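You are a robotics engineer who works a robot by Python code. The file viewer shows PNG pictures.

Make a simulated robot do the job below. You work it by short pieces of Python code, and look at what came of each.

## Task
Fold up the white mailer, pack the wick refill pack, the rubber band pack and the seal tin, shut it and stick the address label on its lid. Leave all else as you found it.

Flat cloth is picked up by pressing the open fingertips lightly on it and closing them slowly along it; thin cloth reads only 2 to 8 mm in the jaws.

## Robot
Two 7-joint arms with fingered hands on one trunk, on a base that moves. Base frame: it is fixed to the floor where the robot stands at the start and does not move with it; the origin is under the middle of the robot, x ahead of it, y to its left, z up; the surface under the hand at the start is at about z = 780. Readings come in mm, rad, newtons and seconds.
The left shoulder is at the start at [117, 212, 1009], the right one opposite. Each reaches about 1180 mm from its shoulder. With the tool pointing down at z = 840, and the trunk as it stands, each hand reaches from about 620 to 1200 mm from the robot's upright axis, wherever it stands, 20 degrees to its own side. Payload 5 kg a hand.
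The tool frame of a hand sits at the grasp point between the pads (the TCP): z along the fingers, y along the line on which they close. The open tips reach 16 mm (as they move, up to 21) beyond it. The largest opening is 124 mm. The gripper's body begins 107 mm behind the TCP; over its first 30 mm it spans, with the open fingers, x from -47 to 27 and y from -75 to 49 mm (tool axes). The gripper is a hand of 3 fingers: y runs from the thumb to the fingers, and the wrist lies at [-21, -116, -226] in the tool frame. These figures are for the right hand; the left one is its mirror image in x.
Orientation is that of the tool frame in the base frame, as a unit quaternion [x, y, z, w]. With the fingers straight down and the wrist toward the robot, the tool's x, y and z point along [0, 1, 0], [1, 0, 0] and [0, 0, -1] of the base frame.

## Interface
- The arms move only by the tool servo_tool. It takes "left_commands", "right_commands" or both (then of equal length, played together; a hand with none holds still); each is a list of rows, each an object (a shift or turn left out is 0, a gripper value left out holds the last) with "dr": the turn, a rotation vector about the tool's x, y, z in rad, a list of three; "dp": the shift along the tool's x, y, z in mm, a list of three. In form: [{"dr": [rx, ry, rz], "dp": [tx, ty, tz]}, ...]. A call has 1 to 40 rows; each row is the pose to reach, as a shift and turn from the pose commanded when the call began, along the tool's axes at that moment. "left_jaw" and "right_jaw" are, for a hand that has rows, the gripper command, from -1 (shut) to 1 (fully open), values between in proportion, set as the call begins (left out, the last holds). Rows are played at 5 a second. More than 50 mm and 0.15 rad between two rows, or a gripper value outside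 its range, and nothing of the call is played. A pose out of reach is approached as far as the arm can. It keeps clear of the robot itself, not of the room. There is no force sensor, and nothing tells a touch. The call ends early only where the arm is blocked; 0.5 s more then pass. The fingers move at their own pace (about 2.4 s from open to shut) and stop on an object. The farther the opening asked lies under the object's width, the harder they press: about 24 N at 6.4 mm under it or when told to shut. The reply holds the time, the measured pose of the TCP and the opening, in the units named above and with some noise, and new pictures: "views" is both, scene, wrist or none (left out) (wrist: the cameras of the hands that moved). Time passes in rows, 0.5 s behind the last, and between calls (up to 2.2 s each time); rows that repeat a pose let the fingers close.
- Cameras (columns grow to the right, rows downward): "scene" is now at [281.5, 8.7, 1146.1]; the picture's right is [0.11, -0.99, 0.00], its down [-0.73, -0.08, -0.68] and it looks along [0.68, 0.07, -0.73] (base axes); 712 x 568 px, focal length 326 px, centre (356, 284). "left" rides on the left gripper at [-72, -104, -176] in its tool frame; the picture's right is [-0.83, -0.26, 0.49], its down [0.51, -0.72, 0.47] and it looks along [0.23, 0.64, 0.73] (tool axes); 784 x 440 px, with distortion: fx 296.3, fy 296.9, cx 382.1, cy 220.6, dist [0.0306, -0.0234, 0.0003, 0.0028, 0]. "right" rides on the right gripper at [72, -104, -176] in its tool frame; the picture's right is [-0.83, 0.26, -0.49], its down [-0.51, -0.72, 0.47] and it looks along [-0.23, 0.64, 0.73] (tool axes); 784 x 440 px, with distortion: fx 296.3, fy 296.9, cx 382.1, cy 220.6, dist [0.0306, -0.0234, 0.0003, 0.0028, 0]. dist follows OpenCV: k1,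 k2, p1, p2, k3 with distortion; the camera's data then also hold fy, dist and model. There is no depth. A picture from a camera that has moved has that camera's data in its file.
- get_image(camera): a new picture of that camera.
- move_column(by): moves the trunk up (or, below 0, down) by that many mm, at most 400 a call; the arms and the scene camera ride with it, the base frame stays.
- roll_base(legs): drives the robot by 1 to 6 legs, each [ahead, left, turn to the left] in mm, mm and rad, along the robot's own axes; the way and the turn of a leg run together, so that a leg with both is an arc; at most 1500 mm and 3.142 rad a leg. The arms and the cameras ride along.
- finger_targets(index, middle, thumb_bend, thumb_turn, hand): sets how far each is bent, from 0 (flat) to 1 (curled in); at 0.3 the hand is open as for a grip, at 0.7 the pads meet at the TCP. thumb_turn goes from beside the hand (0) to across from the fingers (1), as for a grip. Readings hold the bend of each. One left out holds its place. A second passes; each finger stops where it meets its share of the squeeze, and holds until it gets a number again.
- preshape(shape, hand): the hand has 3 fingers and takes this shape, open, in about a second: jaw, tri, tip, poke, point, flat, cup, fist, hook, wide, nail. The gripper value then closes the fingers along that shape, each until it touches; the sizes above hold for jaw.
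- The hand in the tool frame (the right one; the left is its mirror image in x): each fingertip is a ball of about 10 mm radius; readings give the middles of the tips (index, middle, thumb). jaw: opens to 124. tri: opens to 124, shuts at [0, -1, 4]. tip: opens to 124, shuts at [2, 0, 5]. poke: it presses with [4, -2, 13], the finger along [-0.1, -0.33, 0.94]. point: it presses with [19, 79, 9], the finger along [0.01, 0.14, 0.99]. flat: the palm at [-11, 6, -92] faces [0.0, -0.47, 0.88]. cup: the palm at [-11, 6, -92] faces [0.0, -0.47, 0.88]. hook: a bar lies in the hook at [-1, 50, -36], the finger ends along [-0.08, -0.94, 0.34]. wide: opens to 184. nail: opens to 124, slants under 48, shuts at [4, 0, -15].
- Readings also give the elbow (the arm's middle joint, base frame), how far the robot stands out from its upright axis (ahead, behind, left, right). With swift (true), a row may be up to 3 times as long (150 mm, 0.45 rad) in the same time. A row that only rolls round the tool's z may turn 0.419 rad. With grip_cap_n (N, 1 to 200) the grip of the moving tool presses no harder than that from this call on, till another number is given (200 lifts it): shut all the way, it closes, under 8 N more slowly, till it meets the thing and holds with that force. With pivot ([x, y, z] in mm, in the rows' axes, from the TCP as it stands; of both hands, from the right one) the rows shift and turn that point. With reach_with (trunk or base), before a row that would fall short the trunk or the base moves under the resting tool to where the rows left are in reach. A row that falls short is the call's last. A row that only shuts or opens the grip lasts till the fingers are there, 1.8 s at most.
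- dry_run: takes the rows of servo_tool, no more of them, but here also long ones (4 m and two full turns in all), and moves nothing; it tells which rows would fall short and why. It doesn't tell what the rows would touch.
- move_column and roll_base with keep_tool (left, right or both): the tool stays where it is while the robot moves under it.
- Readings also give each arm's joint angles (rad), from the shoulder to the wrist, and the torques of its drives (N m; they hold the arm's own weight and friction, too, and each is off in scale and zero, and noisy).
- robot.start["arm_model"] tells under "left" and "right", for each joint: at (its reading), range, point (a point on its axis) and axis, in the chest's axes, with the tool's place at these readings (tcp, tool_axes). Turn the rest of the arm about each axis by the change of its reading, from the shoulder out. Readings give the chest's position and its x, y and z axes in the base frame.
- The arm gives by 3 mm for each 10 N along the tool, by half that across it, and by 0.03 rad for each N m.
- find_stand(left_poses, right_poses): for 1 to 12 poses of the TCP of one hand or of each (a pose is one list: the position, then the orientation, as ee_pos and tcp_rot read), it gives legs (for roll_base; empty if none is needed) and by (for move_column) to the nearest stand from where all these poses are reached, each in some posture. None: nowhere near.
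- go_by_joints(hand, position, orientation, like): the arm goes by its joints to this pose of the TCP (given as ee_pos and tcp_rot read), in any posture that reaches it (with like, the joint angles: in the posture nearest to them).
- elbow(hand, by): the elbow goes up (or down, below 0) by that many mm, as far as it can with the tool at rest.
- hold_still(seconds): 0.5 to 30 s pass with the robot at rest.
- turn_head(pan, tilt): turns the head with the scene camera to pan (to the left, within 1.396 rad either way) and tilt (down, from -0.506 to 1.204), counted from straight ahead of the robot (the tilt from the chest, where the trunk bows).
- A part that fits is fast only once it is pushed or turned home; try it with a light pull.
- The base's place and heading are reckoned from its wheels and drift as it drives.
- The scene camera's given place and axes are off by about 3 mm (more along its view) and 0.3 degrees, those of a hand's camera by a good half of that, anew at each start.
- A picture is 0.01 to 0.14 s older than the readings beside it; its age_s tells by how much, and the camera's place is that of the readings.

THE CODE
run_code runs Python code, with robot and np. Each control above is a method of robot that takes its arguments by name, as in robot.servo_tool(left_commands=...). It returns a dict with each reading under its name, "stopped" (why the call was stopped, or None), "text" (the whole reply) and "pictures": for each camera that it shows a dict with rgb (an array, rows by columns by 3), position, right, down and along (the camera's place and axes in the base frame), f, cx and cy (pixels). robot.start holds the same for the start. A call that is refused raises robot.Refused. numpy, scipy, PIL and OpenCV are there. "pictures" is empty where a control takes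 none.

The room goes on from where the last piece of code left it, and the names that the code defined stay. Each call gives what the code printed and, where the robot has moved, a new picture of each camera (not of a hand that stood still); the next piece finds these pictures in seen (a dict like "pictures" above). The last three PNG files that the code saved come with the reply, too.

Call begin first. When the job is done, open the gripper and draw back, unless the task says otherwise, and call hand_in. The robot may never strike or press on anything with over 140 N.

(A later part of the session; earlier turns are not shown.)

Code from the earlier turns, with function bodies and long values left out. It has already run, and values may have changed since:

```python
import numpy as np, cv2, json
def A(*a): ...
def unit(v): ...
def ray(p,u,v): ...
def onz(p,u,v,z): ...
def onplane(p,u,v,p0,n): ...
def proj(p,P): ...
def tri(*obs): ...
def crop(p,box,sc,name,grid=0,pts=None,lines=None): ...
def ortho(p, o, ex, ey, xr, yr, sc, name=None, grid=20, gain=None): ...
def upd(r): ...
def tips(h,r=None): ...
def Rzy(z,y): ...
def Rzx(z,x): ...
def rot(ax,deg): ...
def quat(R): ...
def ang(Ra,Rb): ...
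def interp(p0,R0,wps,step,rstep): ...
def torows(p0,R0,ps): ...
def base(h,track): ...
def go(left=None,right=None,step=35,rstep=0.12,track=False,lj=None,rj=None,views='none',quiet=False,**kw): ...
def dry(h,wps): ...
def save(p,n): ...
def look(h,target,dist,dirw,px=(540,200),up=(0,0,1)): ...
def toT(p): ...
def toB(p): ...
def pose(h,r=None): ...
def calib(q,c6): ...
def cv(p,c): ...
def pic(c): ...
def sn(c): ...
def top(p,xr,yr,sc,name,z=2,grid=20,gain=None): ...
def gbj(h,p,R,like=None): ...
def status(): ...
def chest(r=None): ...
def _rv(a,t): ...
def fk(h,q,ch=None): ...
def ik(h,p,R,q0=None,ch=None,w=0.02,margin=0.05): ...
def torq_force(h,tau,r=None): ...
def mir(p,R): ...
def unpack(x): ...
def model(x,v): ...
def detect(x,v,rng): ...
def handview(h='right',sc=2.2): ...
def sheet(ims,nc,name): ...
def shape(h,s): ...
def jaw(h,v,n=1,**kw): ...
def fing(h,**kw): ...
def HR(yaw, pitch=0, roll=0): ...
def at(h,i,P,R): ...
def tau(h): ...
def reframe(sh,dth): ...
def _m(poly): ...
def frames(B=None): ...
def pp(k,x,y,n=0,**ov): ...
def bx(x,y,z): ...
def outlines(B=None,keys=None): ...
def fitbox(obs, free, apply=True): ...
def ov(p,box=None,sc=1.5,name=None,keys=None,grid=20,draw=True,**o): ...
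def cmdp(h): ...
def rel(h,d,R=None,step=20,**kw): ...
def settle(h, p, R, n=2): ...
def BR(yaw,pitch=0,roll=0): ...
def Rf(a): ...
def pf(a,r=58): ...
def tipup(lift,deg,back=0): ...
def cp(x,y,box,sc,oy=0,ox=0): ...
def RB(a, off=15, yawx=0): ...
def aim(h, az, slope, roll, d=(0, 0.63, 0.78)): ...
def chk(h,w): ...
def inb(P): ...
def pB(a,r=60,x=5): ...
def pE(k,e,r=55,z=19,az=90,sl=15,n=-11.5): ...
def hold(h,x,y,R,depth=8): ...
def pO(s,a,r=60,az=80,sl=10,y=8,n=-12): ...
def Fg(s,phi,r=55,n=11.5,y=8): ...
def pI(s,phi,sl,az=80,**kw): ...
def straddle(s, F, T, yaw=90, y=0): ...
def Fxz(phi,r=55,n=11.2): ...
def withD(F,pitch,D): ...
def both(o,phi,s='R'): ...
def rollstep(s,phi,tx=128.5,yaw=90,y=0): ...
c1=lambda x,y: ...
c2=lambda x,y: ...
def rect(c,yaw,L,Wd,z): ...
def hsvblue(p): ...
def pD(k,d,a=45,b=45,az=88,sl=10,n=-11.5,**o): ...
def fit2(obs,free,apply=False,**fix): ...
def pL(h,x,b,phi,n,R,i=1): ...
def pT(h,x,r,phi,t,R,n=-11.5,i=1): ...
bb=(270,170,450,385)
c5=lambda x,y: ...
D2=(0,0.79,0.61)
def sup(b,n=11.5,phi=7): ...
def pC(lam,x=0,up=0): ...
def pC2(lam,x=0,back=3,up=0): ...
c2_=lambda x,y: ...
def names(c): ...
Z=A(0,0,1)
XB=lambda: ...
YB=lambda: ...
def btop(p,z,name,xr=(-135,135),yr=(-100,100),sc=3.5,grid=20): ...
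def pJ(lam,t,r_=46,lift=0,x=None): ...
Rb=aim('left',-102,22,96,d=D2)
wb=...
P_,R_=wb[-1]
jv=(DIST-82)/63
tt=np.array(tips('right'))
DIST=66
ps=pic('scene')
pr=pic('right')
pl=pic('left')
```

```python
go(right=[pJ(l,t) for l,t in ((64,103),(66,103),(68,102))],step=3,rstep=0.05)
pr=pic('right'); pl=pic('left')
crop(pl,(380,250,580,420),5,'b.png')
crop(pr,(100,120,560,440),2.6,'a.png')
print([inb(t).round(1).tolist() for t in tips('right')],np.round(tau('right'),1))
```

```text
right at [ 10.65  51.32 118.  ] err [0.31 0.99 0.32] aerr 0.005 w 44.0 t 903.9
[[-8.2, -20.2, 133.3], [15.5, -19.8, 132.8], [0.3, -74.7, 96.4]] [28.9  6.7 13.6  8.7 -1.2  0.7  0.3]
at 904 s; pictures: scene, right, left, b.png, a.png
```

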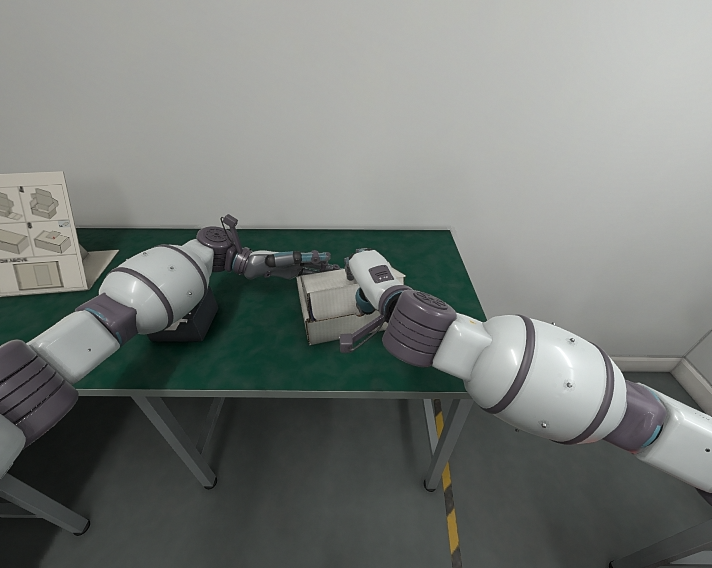

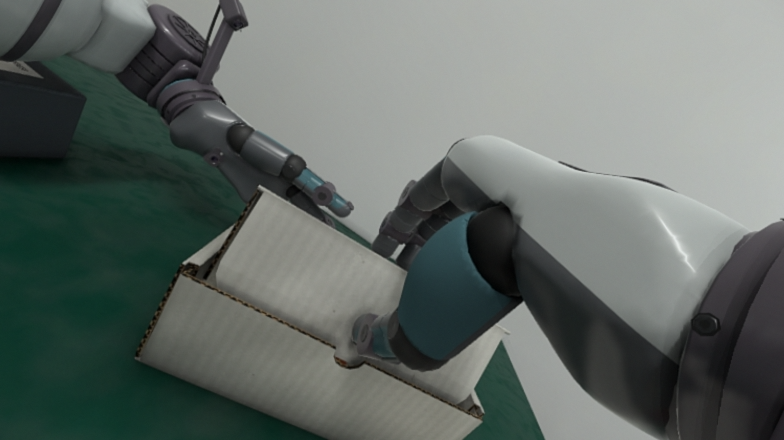

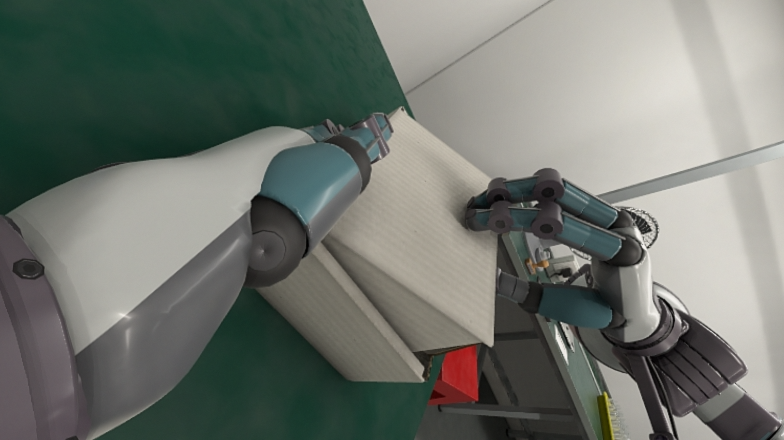

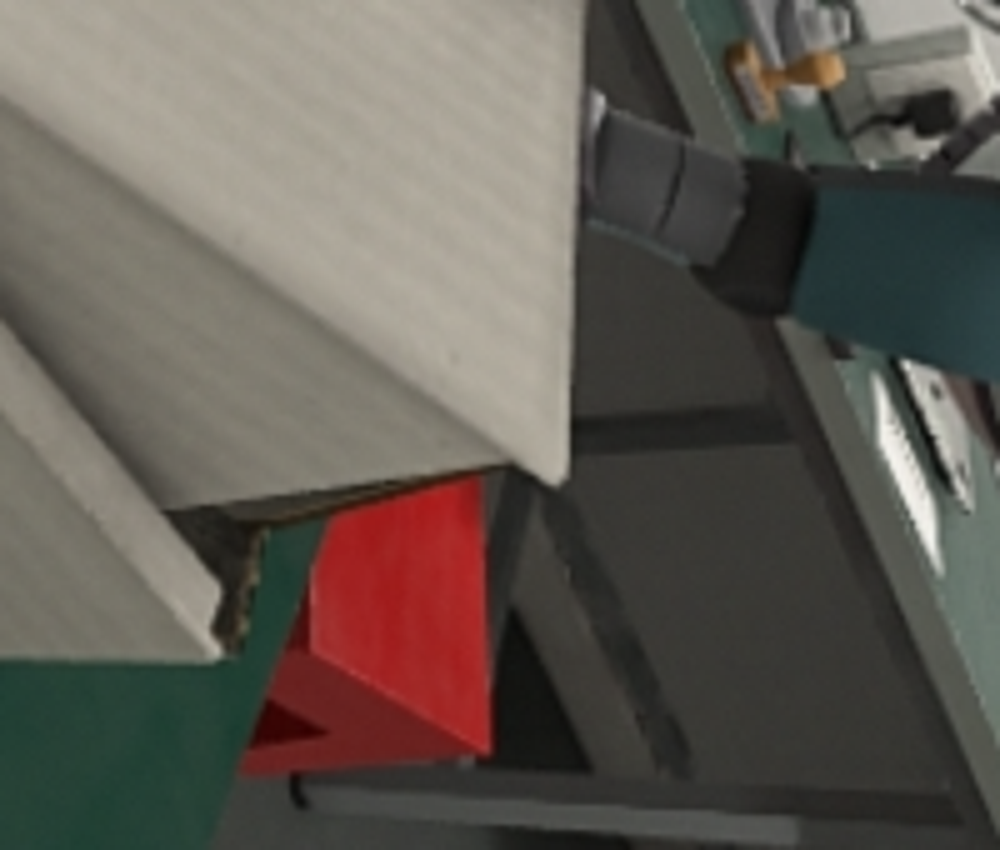

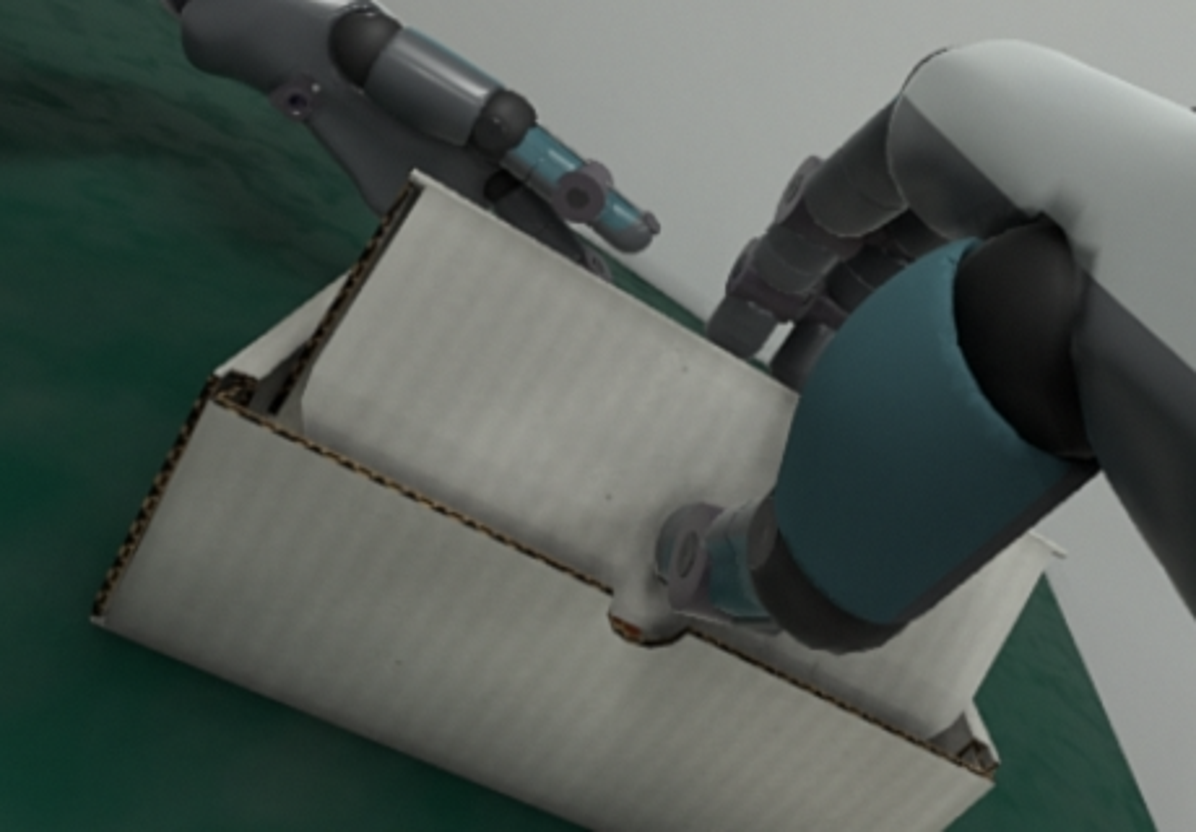

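```python
def pF(lam,pitch,b=118,x=0,n=-10.3):
    Pf=pp('lid',x,152.5+b,n,lid=lam)
    y=YB()*np.cos(np.radians(pitch))+Z*np.sin(np.radians(pitch)); xx=-XB(); z=np.cross(xx,y)
    R=np.column_stack([xx,y,z])
    return Pf-DIST/2*y-4.6*z,R
go(right=[pJ(70.5,101),pF(71,30),pF(72,18),pF(73,10),pF(78,8),pF(84,8)],step=4,rstep=0.06)
pr=pic('right'); pl=pic('left')
ov(pl,(280,150,580,420),4,'b.png',lid=84,tuck=90)
crop(pr,(100,120,560,440),2.6,'a.png')
print([inb(t).round(1).tolist() for t in tips('right')],np.round(tau('right'),1))
```

```text
right at [ 15.47  30.65 104.1 ] err [-0.73  0.59 -0.94] aerr 0.013 w 44.7 t 908.2
[[-8.5, -38.6, 103.7], [15.5, -38.4, 104.3], [1.4, -102.3, 96.2]] [29.8  4.3 13.8  7.4 -0.2  1.   0.4]
at 908 s; pictures: scene, right, left, b.png, a.png
```

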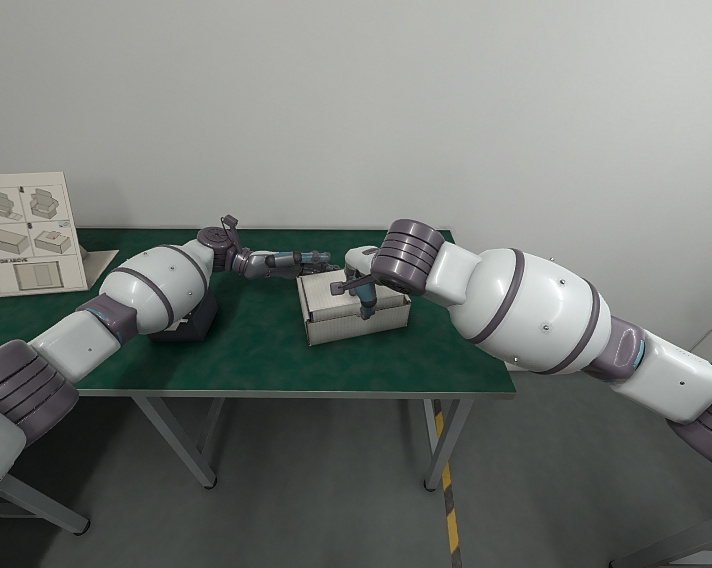

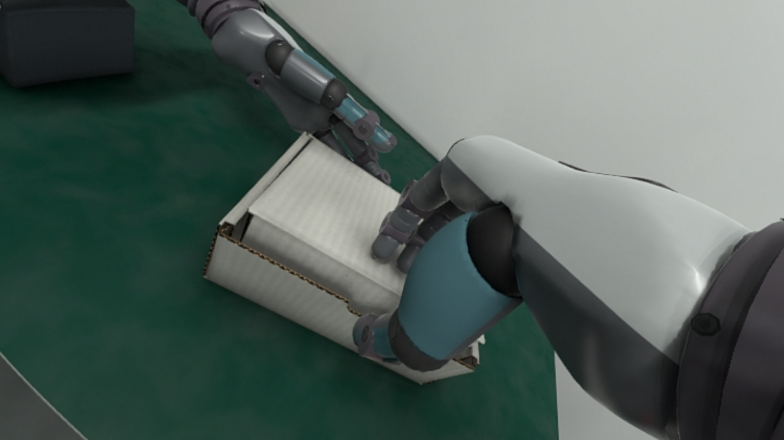

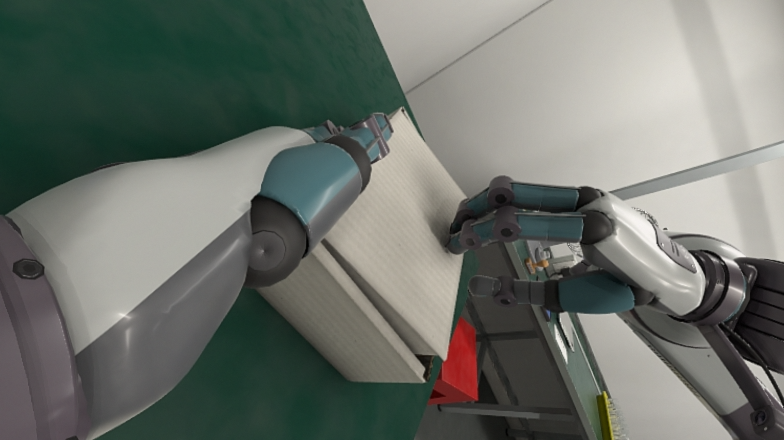

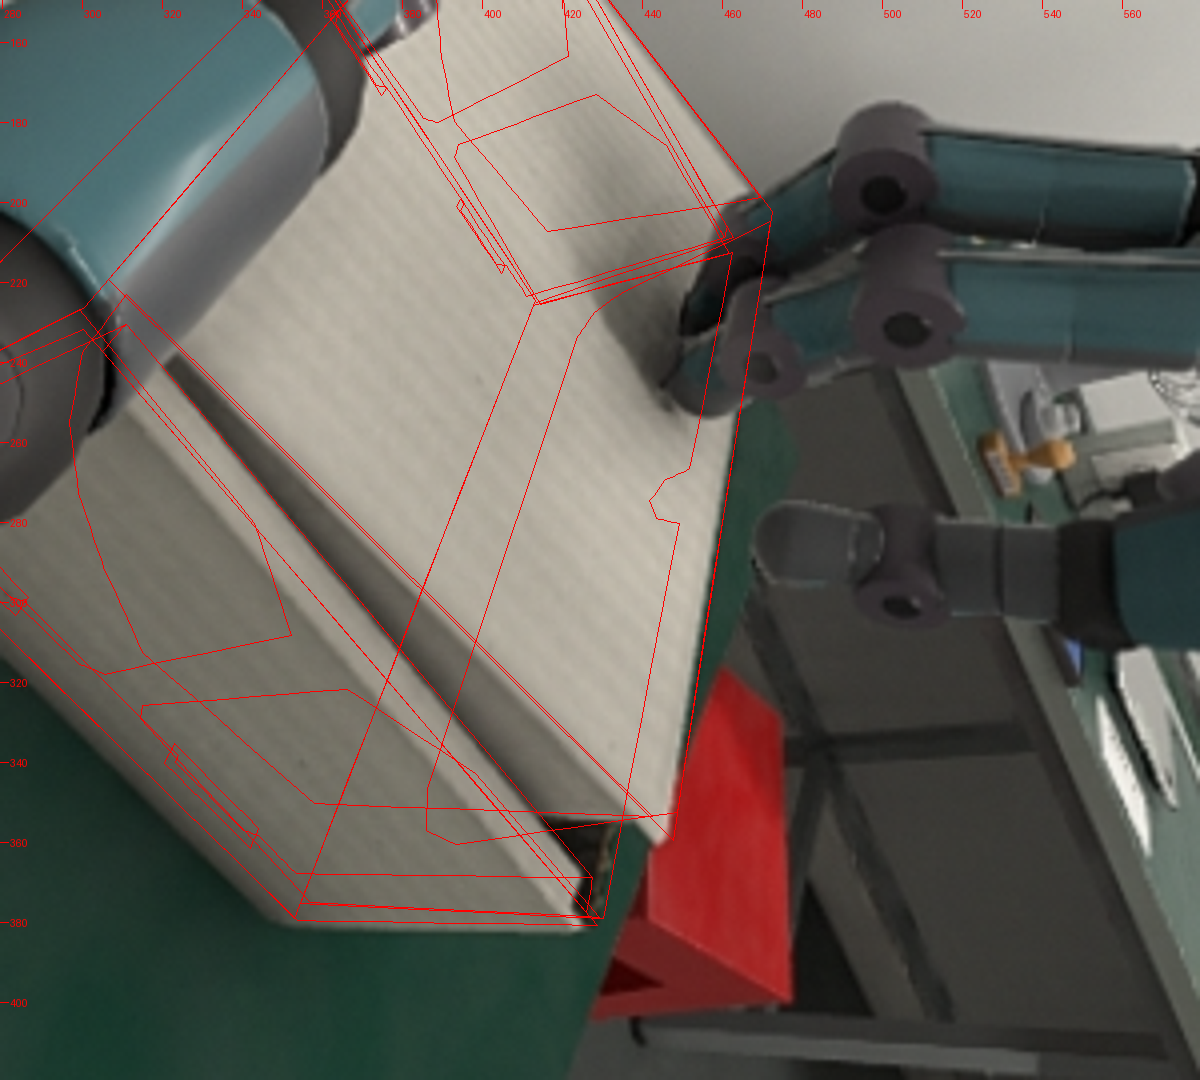

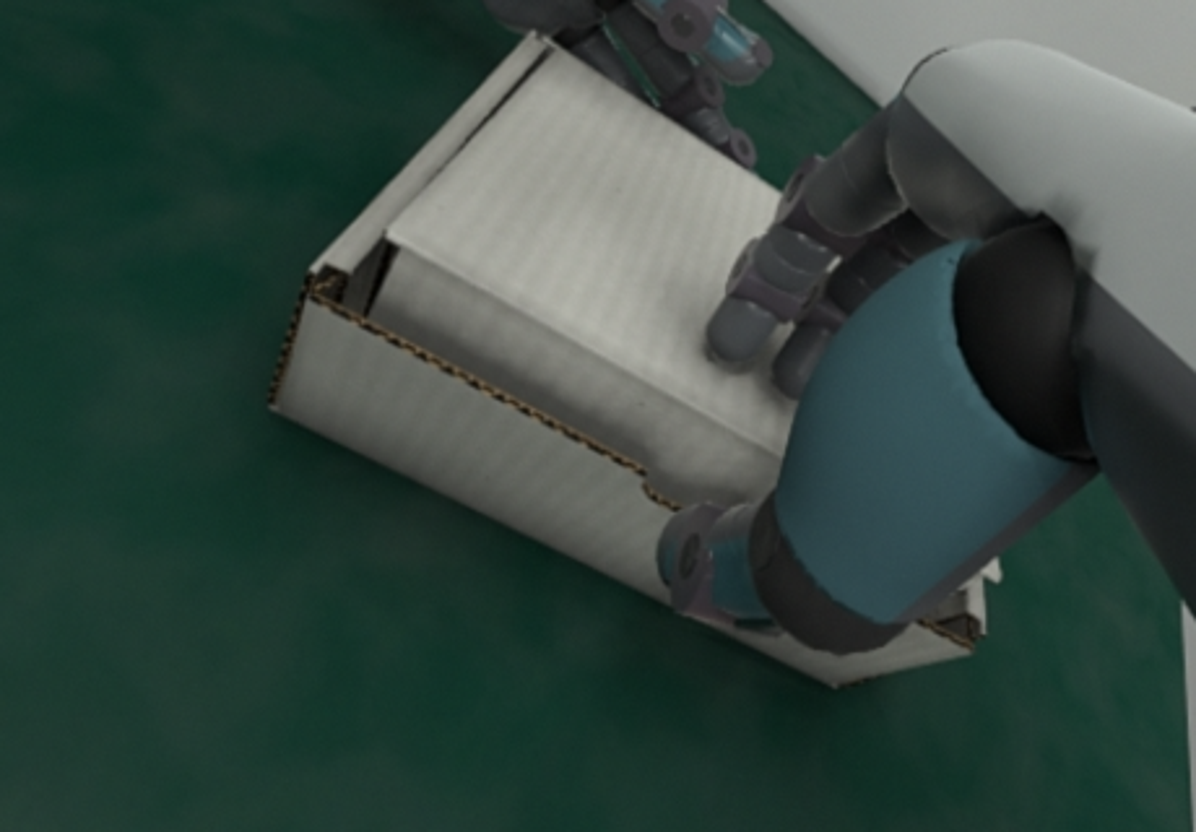

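```python
for lam in (87,89.5,91.5,93,94.5):
    go(right=[pF(lam,8)],step=3,quiet=True)
    print(lam,[inb(t).round(1).tolist() for t in tips('right')[:2]],np.round(tau('right'),1))
pr=pic('right'); pl=pic('left')
crop(pl,(280,150,580,420),4,'b.png')
crop(pr,(150,100,560,440),2.8,'a.png')
```

```text
87 [[-7.5, -41.0, 99.2], [15.6, -40.6, 99.4]] [31.2  4.9 14.2  7.7 -0.2  0.9  0.4]
89.5 [[-8.7, -39.8, 92.9], [14.9, -40.2, 93.9]] [31.3  5.1 14.3  7.3 -0.6  0.9  0.3]
91.5 [[-8.2, -41.8, 87.4], [15.4, -42.3, 88.2]] [31.7  5.7 14.2  7.6 -0.6  0.9  0.4]
93 [[-9.9, -42.6, 86.8], [14.0, -41.6, 87.2]] [31.2  4.6 14.4  8.2 -0.5  0.9  0.4]
94.5 [[-8.6, -40.9, 84.4], [15.0, -42.0, 85.0]] [29.3  5.6 12.5  6.6 -0.4  0.3  0.2]
at 912 s; pictures: scene, right, b.png, a.png
```

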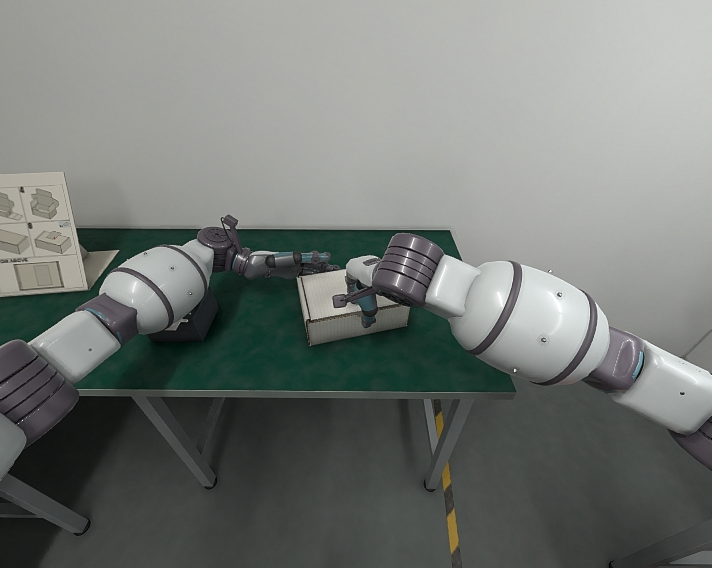

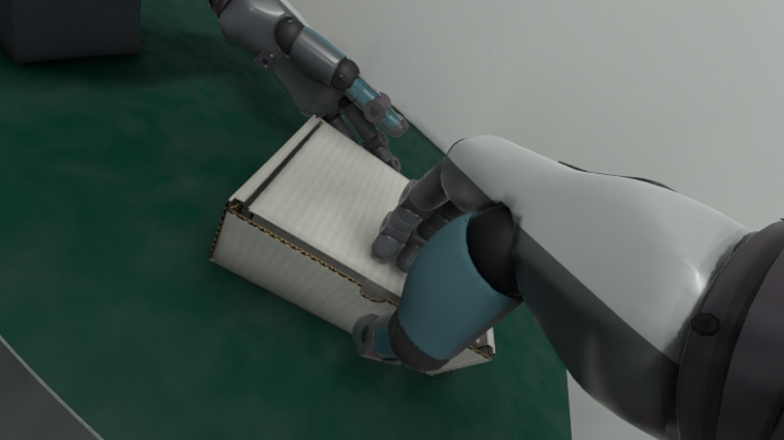

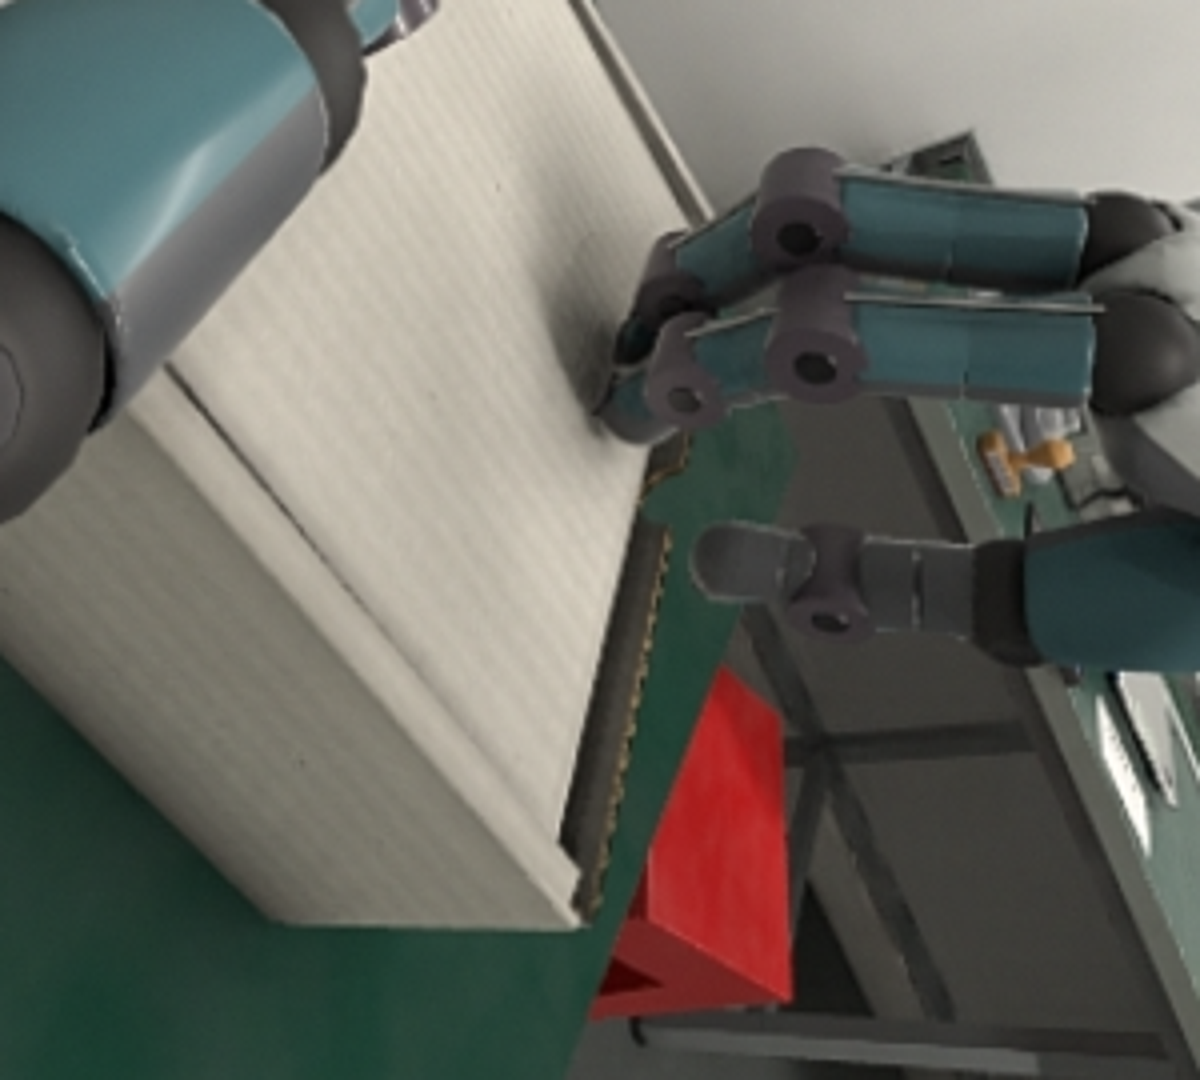

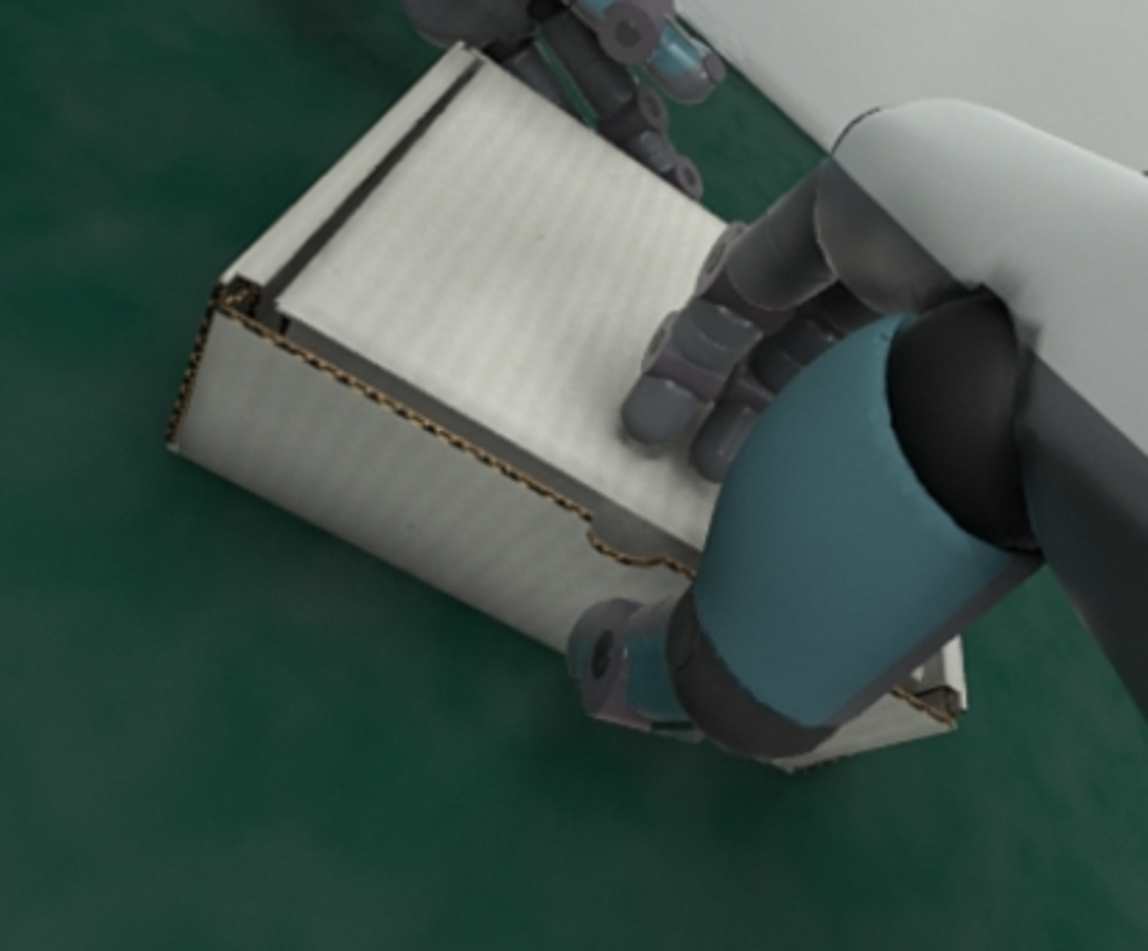

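```python
r=robot.hold_still(seconds=3); upd(r)
P,R=pF(94.5,8)
go(right=[(P+8*Z,R),(P+50*Z,R)],step=5)
r=robot.hold_still(seconds=2); upd(r)
pr=pic('right'); pl=pic('left')
crop(pl,(280,150,580,420),4,'b.png')
crop(pr,(150,100,560,440),2.8,'a.png')
```

```text
right at [ 16.13  28.97 131.8 ] err [-0.87  1.72 -1.76] aerr 0.007 w 45.9 t 917.8
at 920 s; pictures: scene, right, b.png, a.png
```

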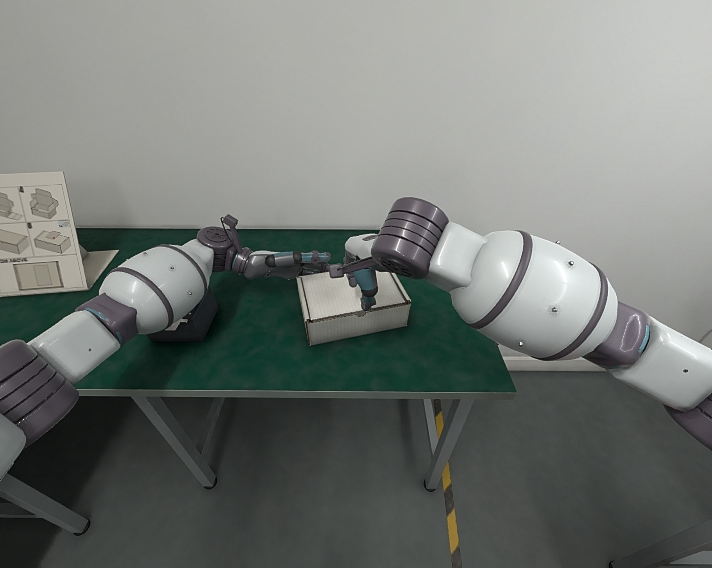

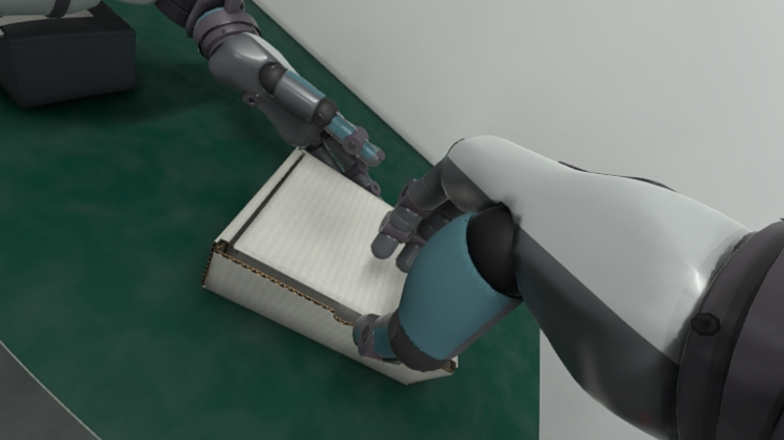

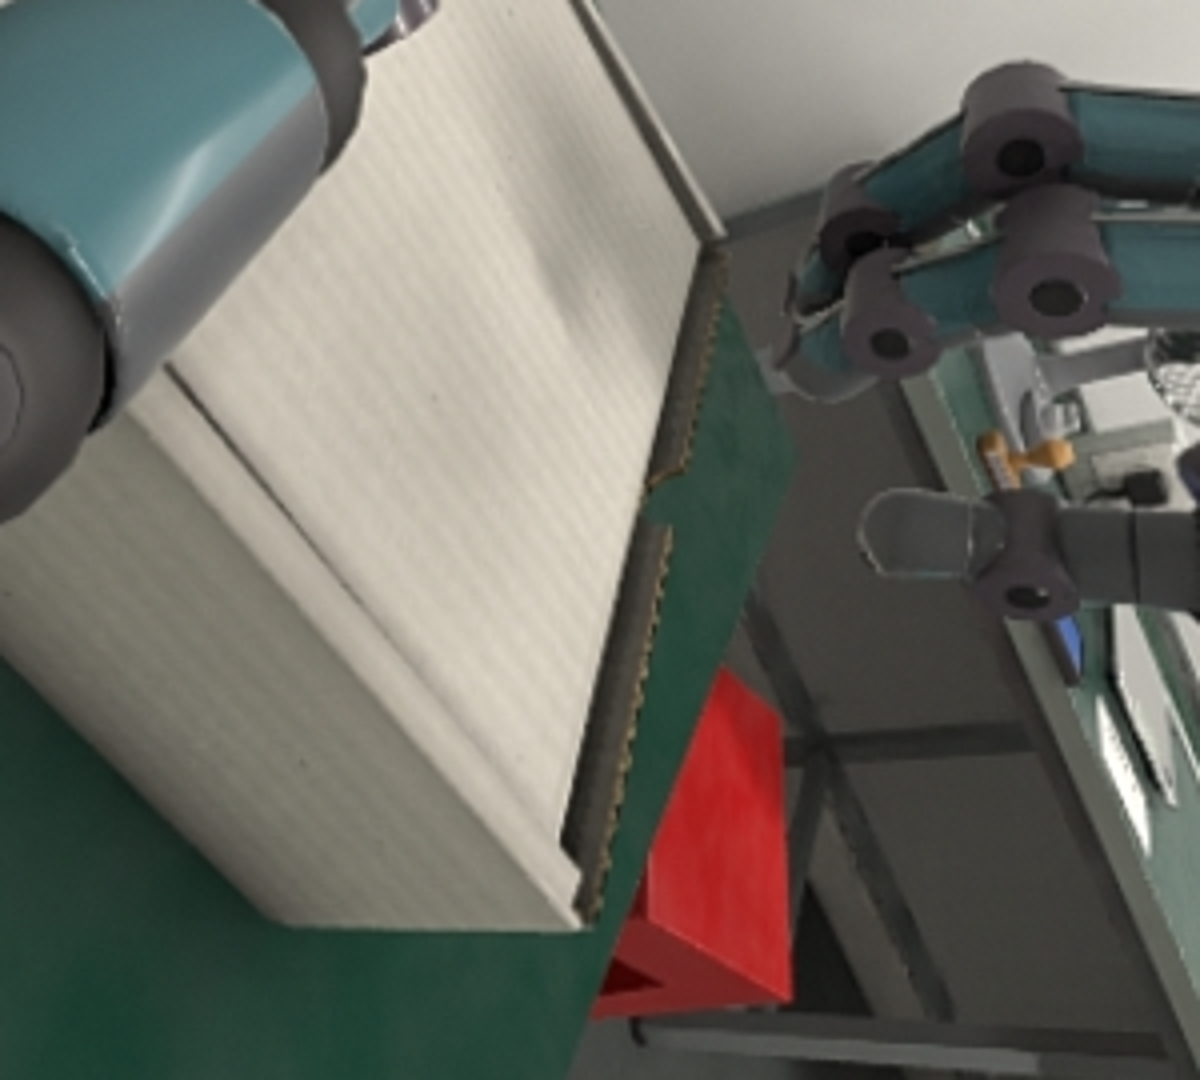

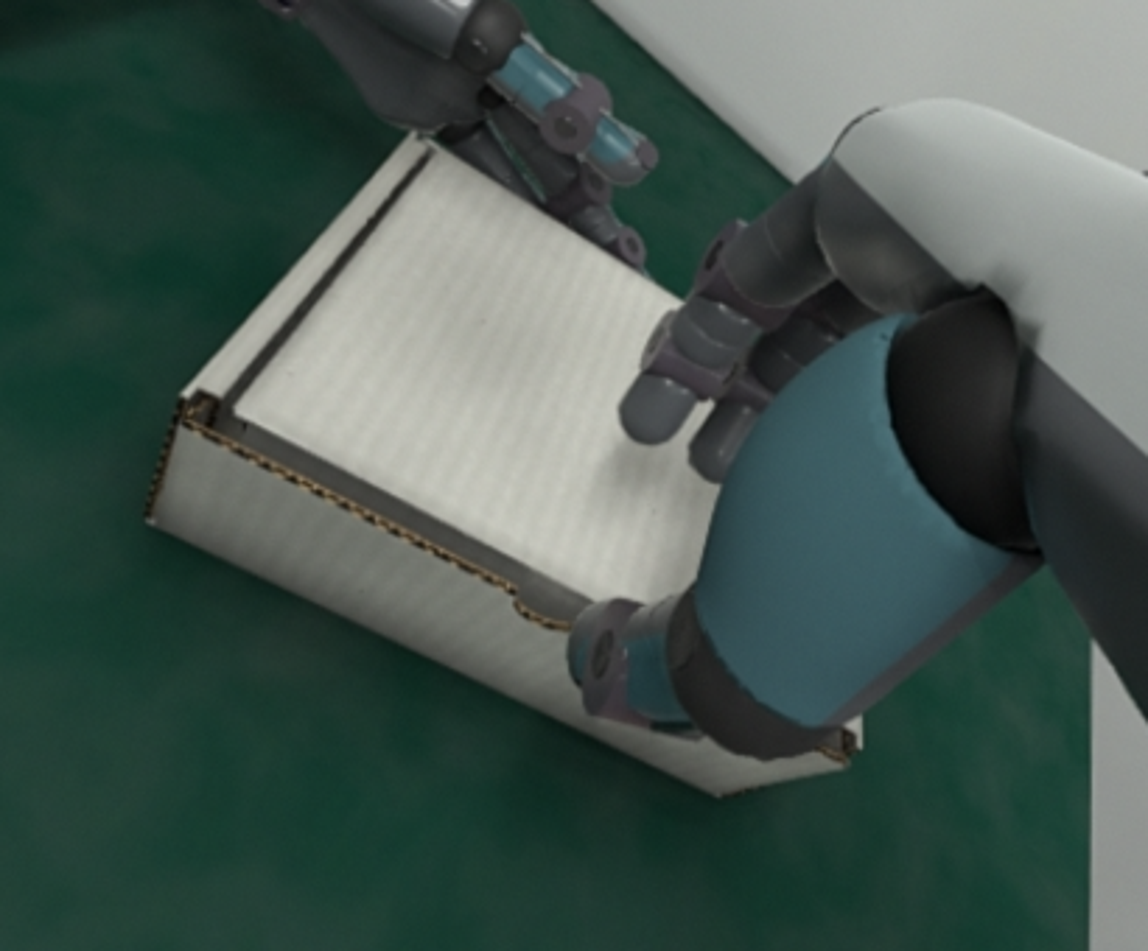

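```python
def pTh(y,z,pitch=35,x=0):
    yv=YB()*np.cos(np.radians(pitch))+Z*np.sin(np.radians(pitch)); xx=-XB(); zz=np.cross(xx,yv)
    return bx(x,y,z)+DIST/2*yv-4.0*zz,np.column_stack([xx,yv,zz])
go(right=[pTh(-108,105,25),pTh(-100,60)],step=10,rstep=0.08)
for y in (-90,-86,-83,-80):
    go(right=[pTh(y,60)],step=3,quiet=True)
    print(y,inb(tips('right')[2]).round(1),[inb(t).round(1).tolist() for t in tips('left')[:2]],np.round(tau('right'),1))
r=robot.hold_still(seconds=2); upd(r)
pl1=pic('left'); crop(pl1,(280,150,580,420),3,'a.png')
go(right=[pTh(-100,60),pTh(-108,110,25)],step=6,rstep=0.08)
pl2=pic('left'); crop(pl2,(280,150,580,420),3,'b.png')
```

```text
right at [17.62 25.48 83.  ] err [ 0.25 -0.51  0.8 ] aerr 0.006 w 45.9 t 921.9
-90 [  1.8 -91.1  59.8] [[-3.0, 88.7, 58.4], [-1.4, 89.5, 24.4]] [27.1  6.8 14.7 10.9 -1.1  0.9  0.5]
-86 [ -0.2 -87.4  60.4] [[-3.0, 88.6, 58.6], [-1.4, 89.4, 24.6]] [28.1  7.  14.5  9.7 -1.2  1.   0.3]
-83 [ -0.3 -82.   60.8] [[-2.3, 92.0, 58.6], [-1.6, 90.5, 25.1]] [28.6  7.4 14.4 10.3 -1.5  1.2  0.5]
-80 [  0.6 -80.8  58.6] [[-2.4, 92.2, 58.9], [-1.7, 90.7, 25.4]] [28.4  7.9 15.   9.7 -1.3  0.8  0.5]
right at [ 17.54  21.04 127.8 ] err [-1.08 -0.61  0.23] aerr 0.005 w 45.5 t 930.0
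at 930 s; pictures: scene, right, a.png, b.png
```

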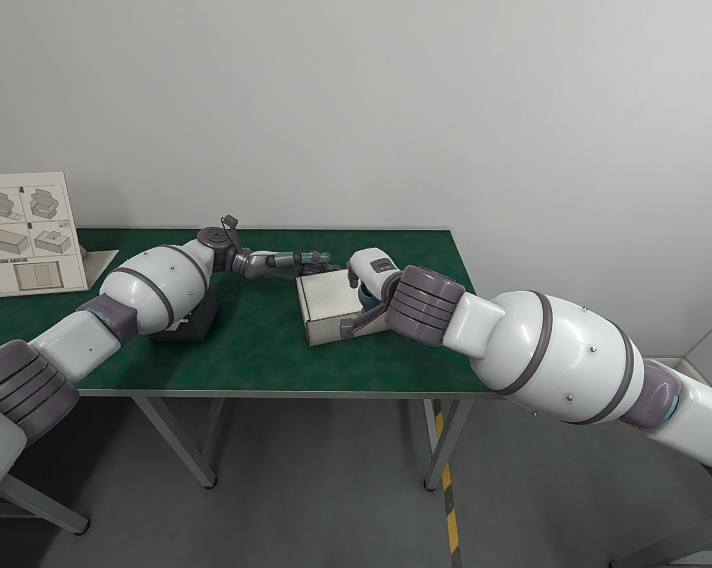

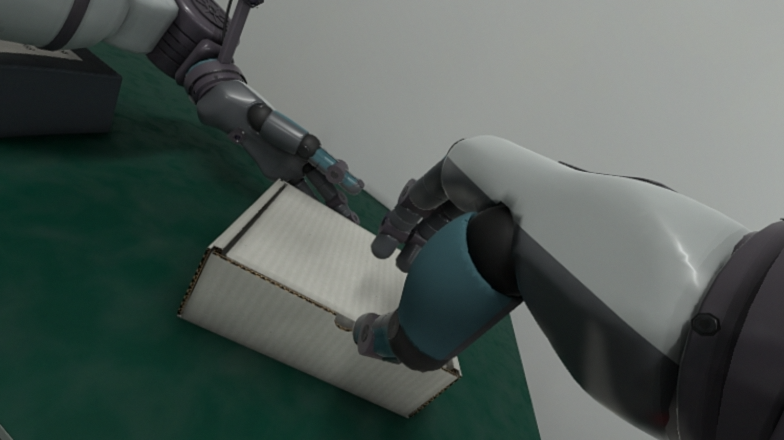

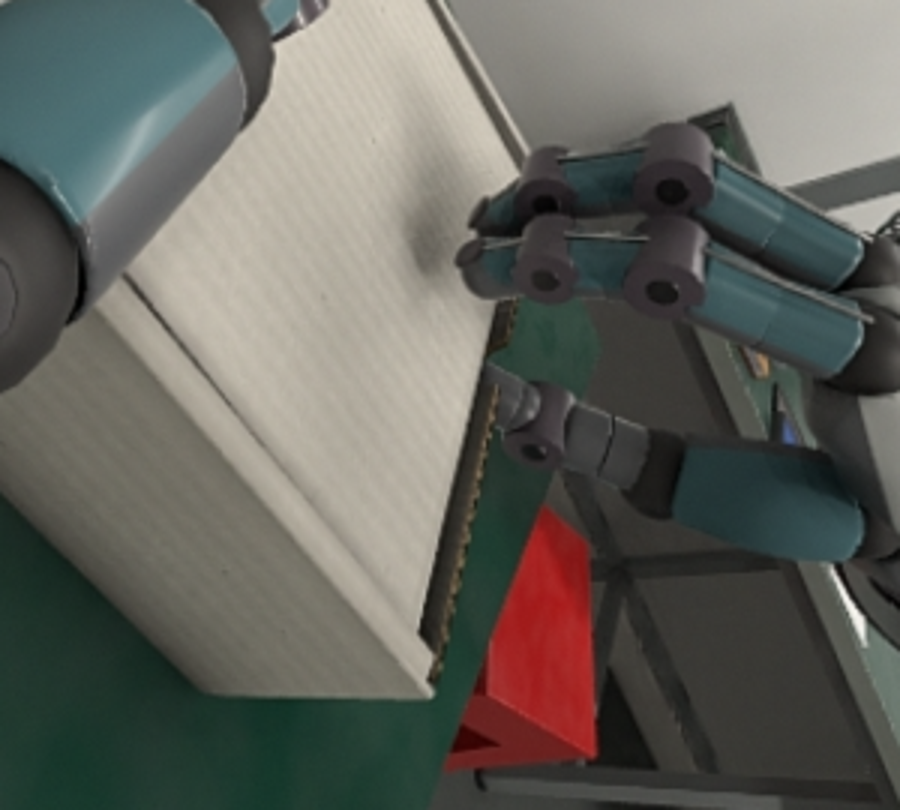

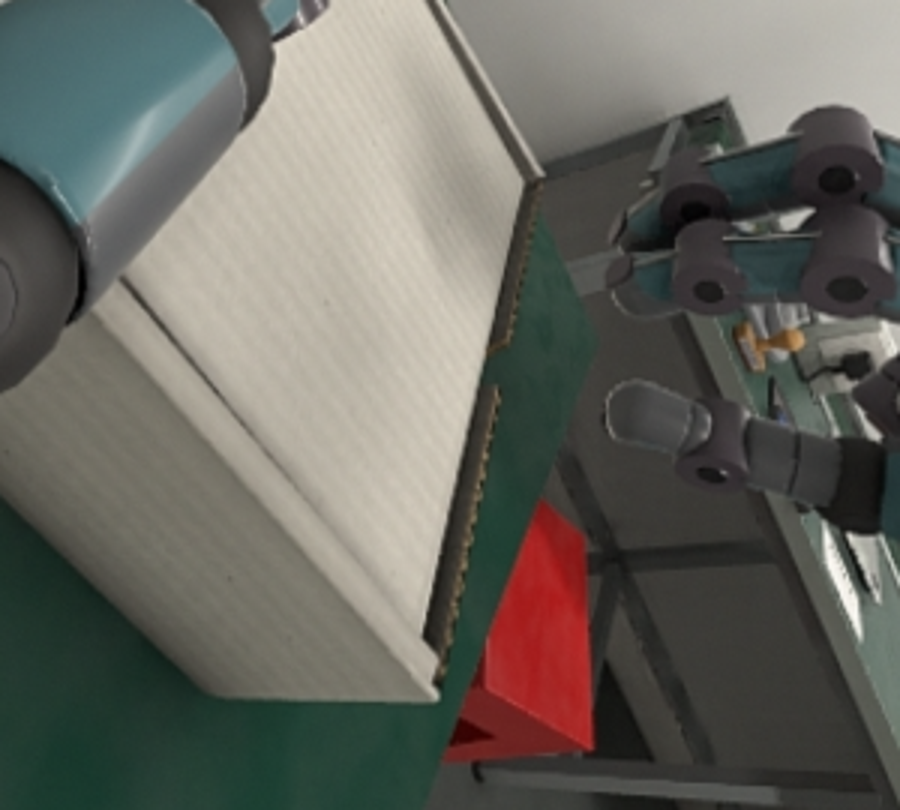

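```python
go(left=[at('left',1,bx(0,110,32),Rb),at('left',1,bx(-10,120,150),Rb)],right=[(bx(20,-90,190),BR(10,10))],step=15)
go(left=[at('left',1,bx(-120,100,220),Rb)],right=[(A(220,-20,210),HR(60,0))],step=28,rj=-0.5)
shape('left','jaw')
P,R=pose('left')
go(left=[(A(-330,-20,240),HR(-45,20)),(A(-440,-70,170),HR(-15,10))],step=28,lj=0.2)
r=robot.turn_head(pan=0.35,tilt=0.7); upd(r)
ps=pic('scene'); pl=pic('left')
top(ps,(-480,-310),(-60,140),5,'t0.png',z=70)
top(pl,(-480,-310),(-60,140),5,'t1.png',z=70)
```

```text
left at [-112.02  108.08  207.3 ] err [ 0.12 -0.69  0.37] aerr 0.006 w 119.0 t 932.5
right at [ 41.78  18.45 190.1 ] err [1.11 1.07 0.1 ] aerr 0.003 w 45.5 t 932.5
left at [-210.63   58.02  276.4 ] err [ 1.65 -1.03 -0.53] aerr 0.004 w 119.0 t 934.3
right at [220.32 -20.26 211.  ] err [ 0.32 -0.26  1.  ] aerr 0.003 w 30.2 t 934.3
left at [-440.87  -69.84  171.5 ] err [-0.87  0.16  1.5 ] aerr 0.009 w 75.4 t 939.3
at 940 s; pictures: scene, right, left, t0.png, t1.png
```

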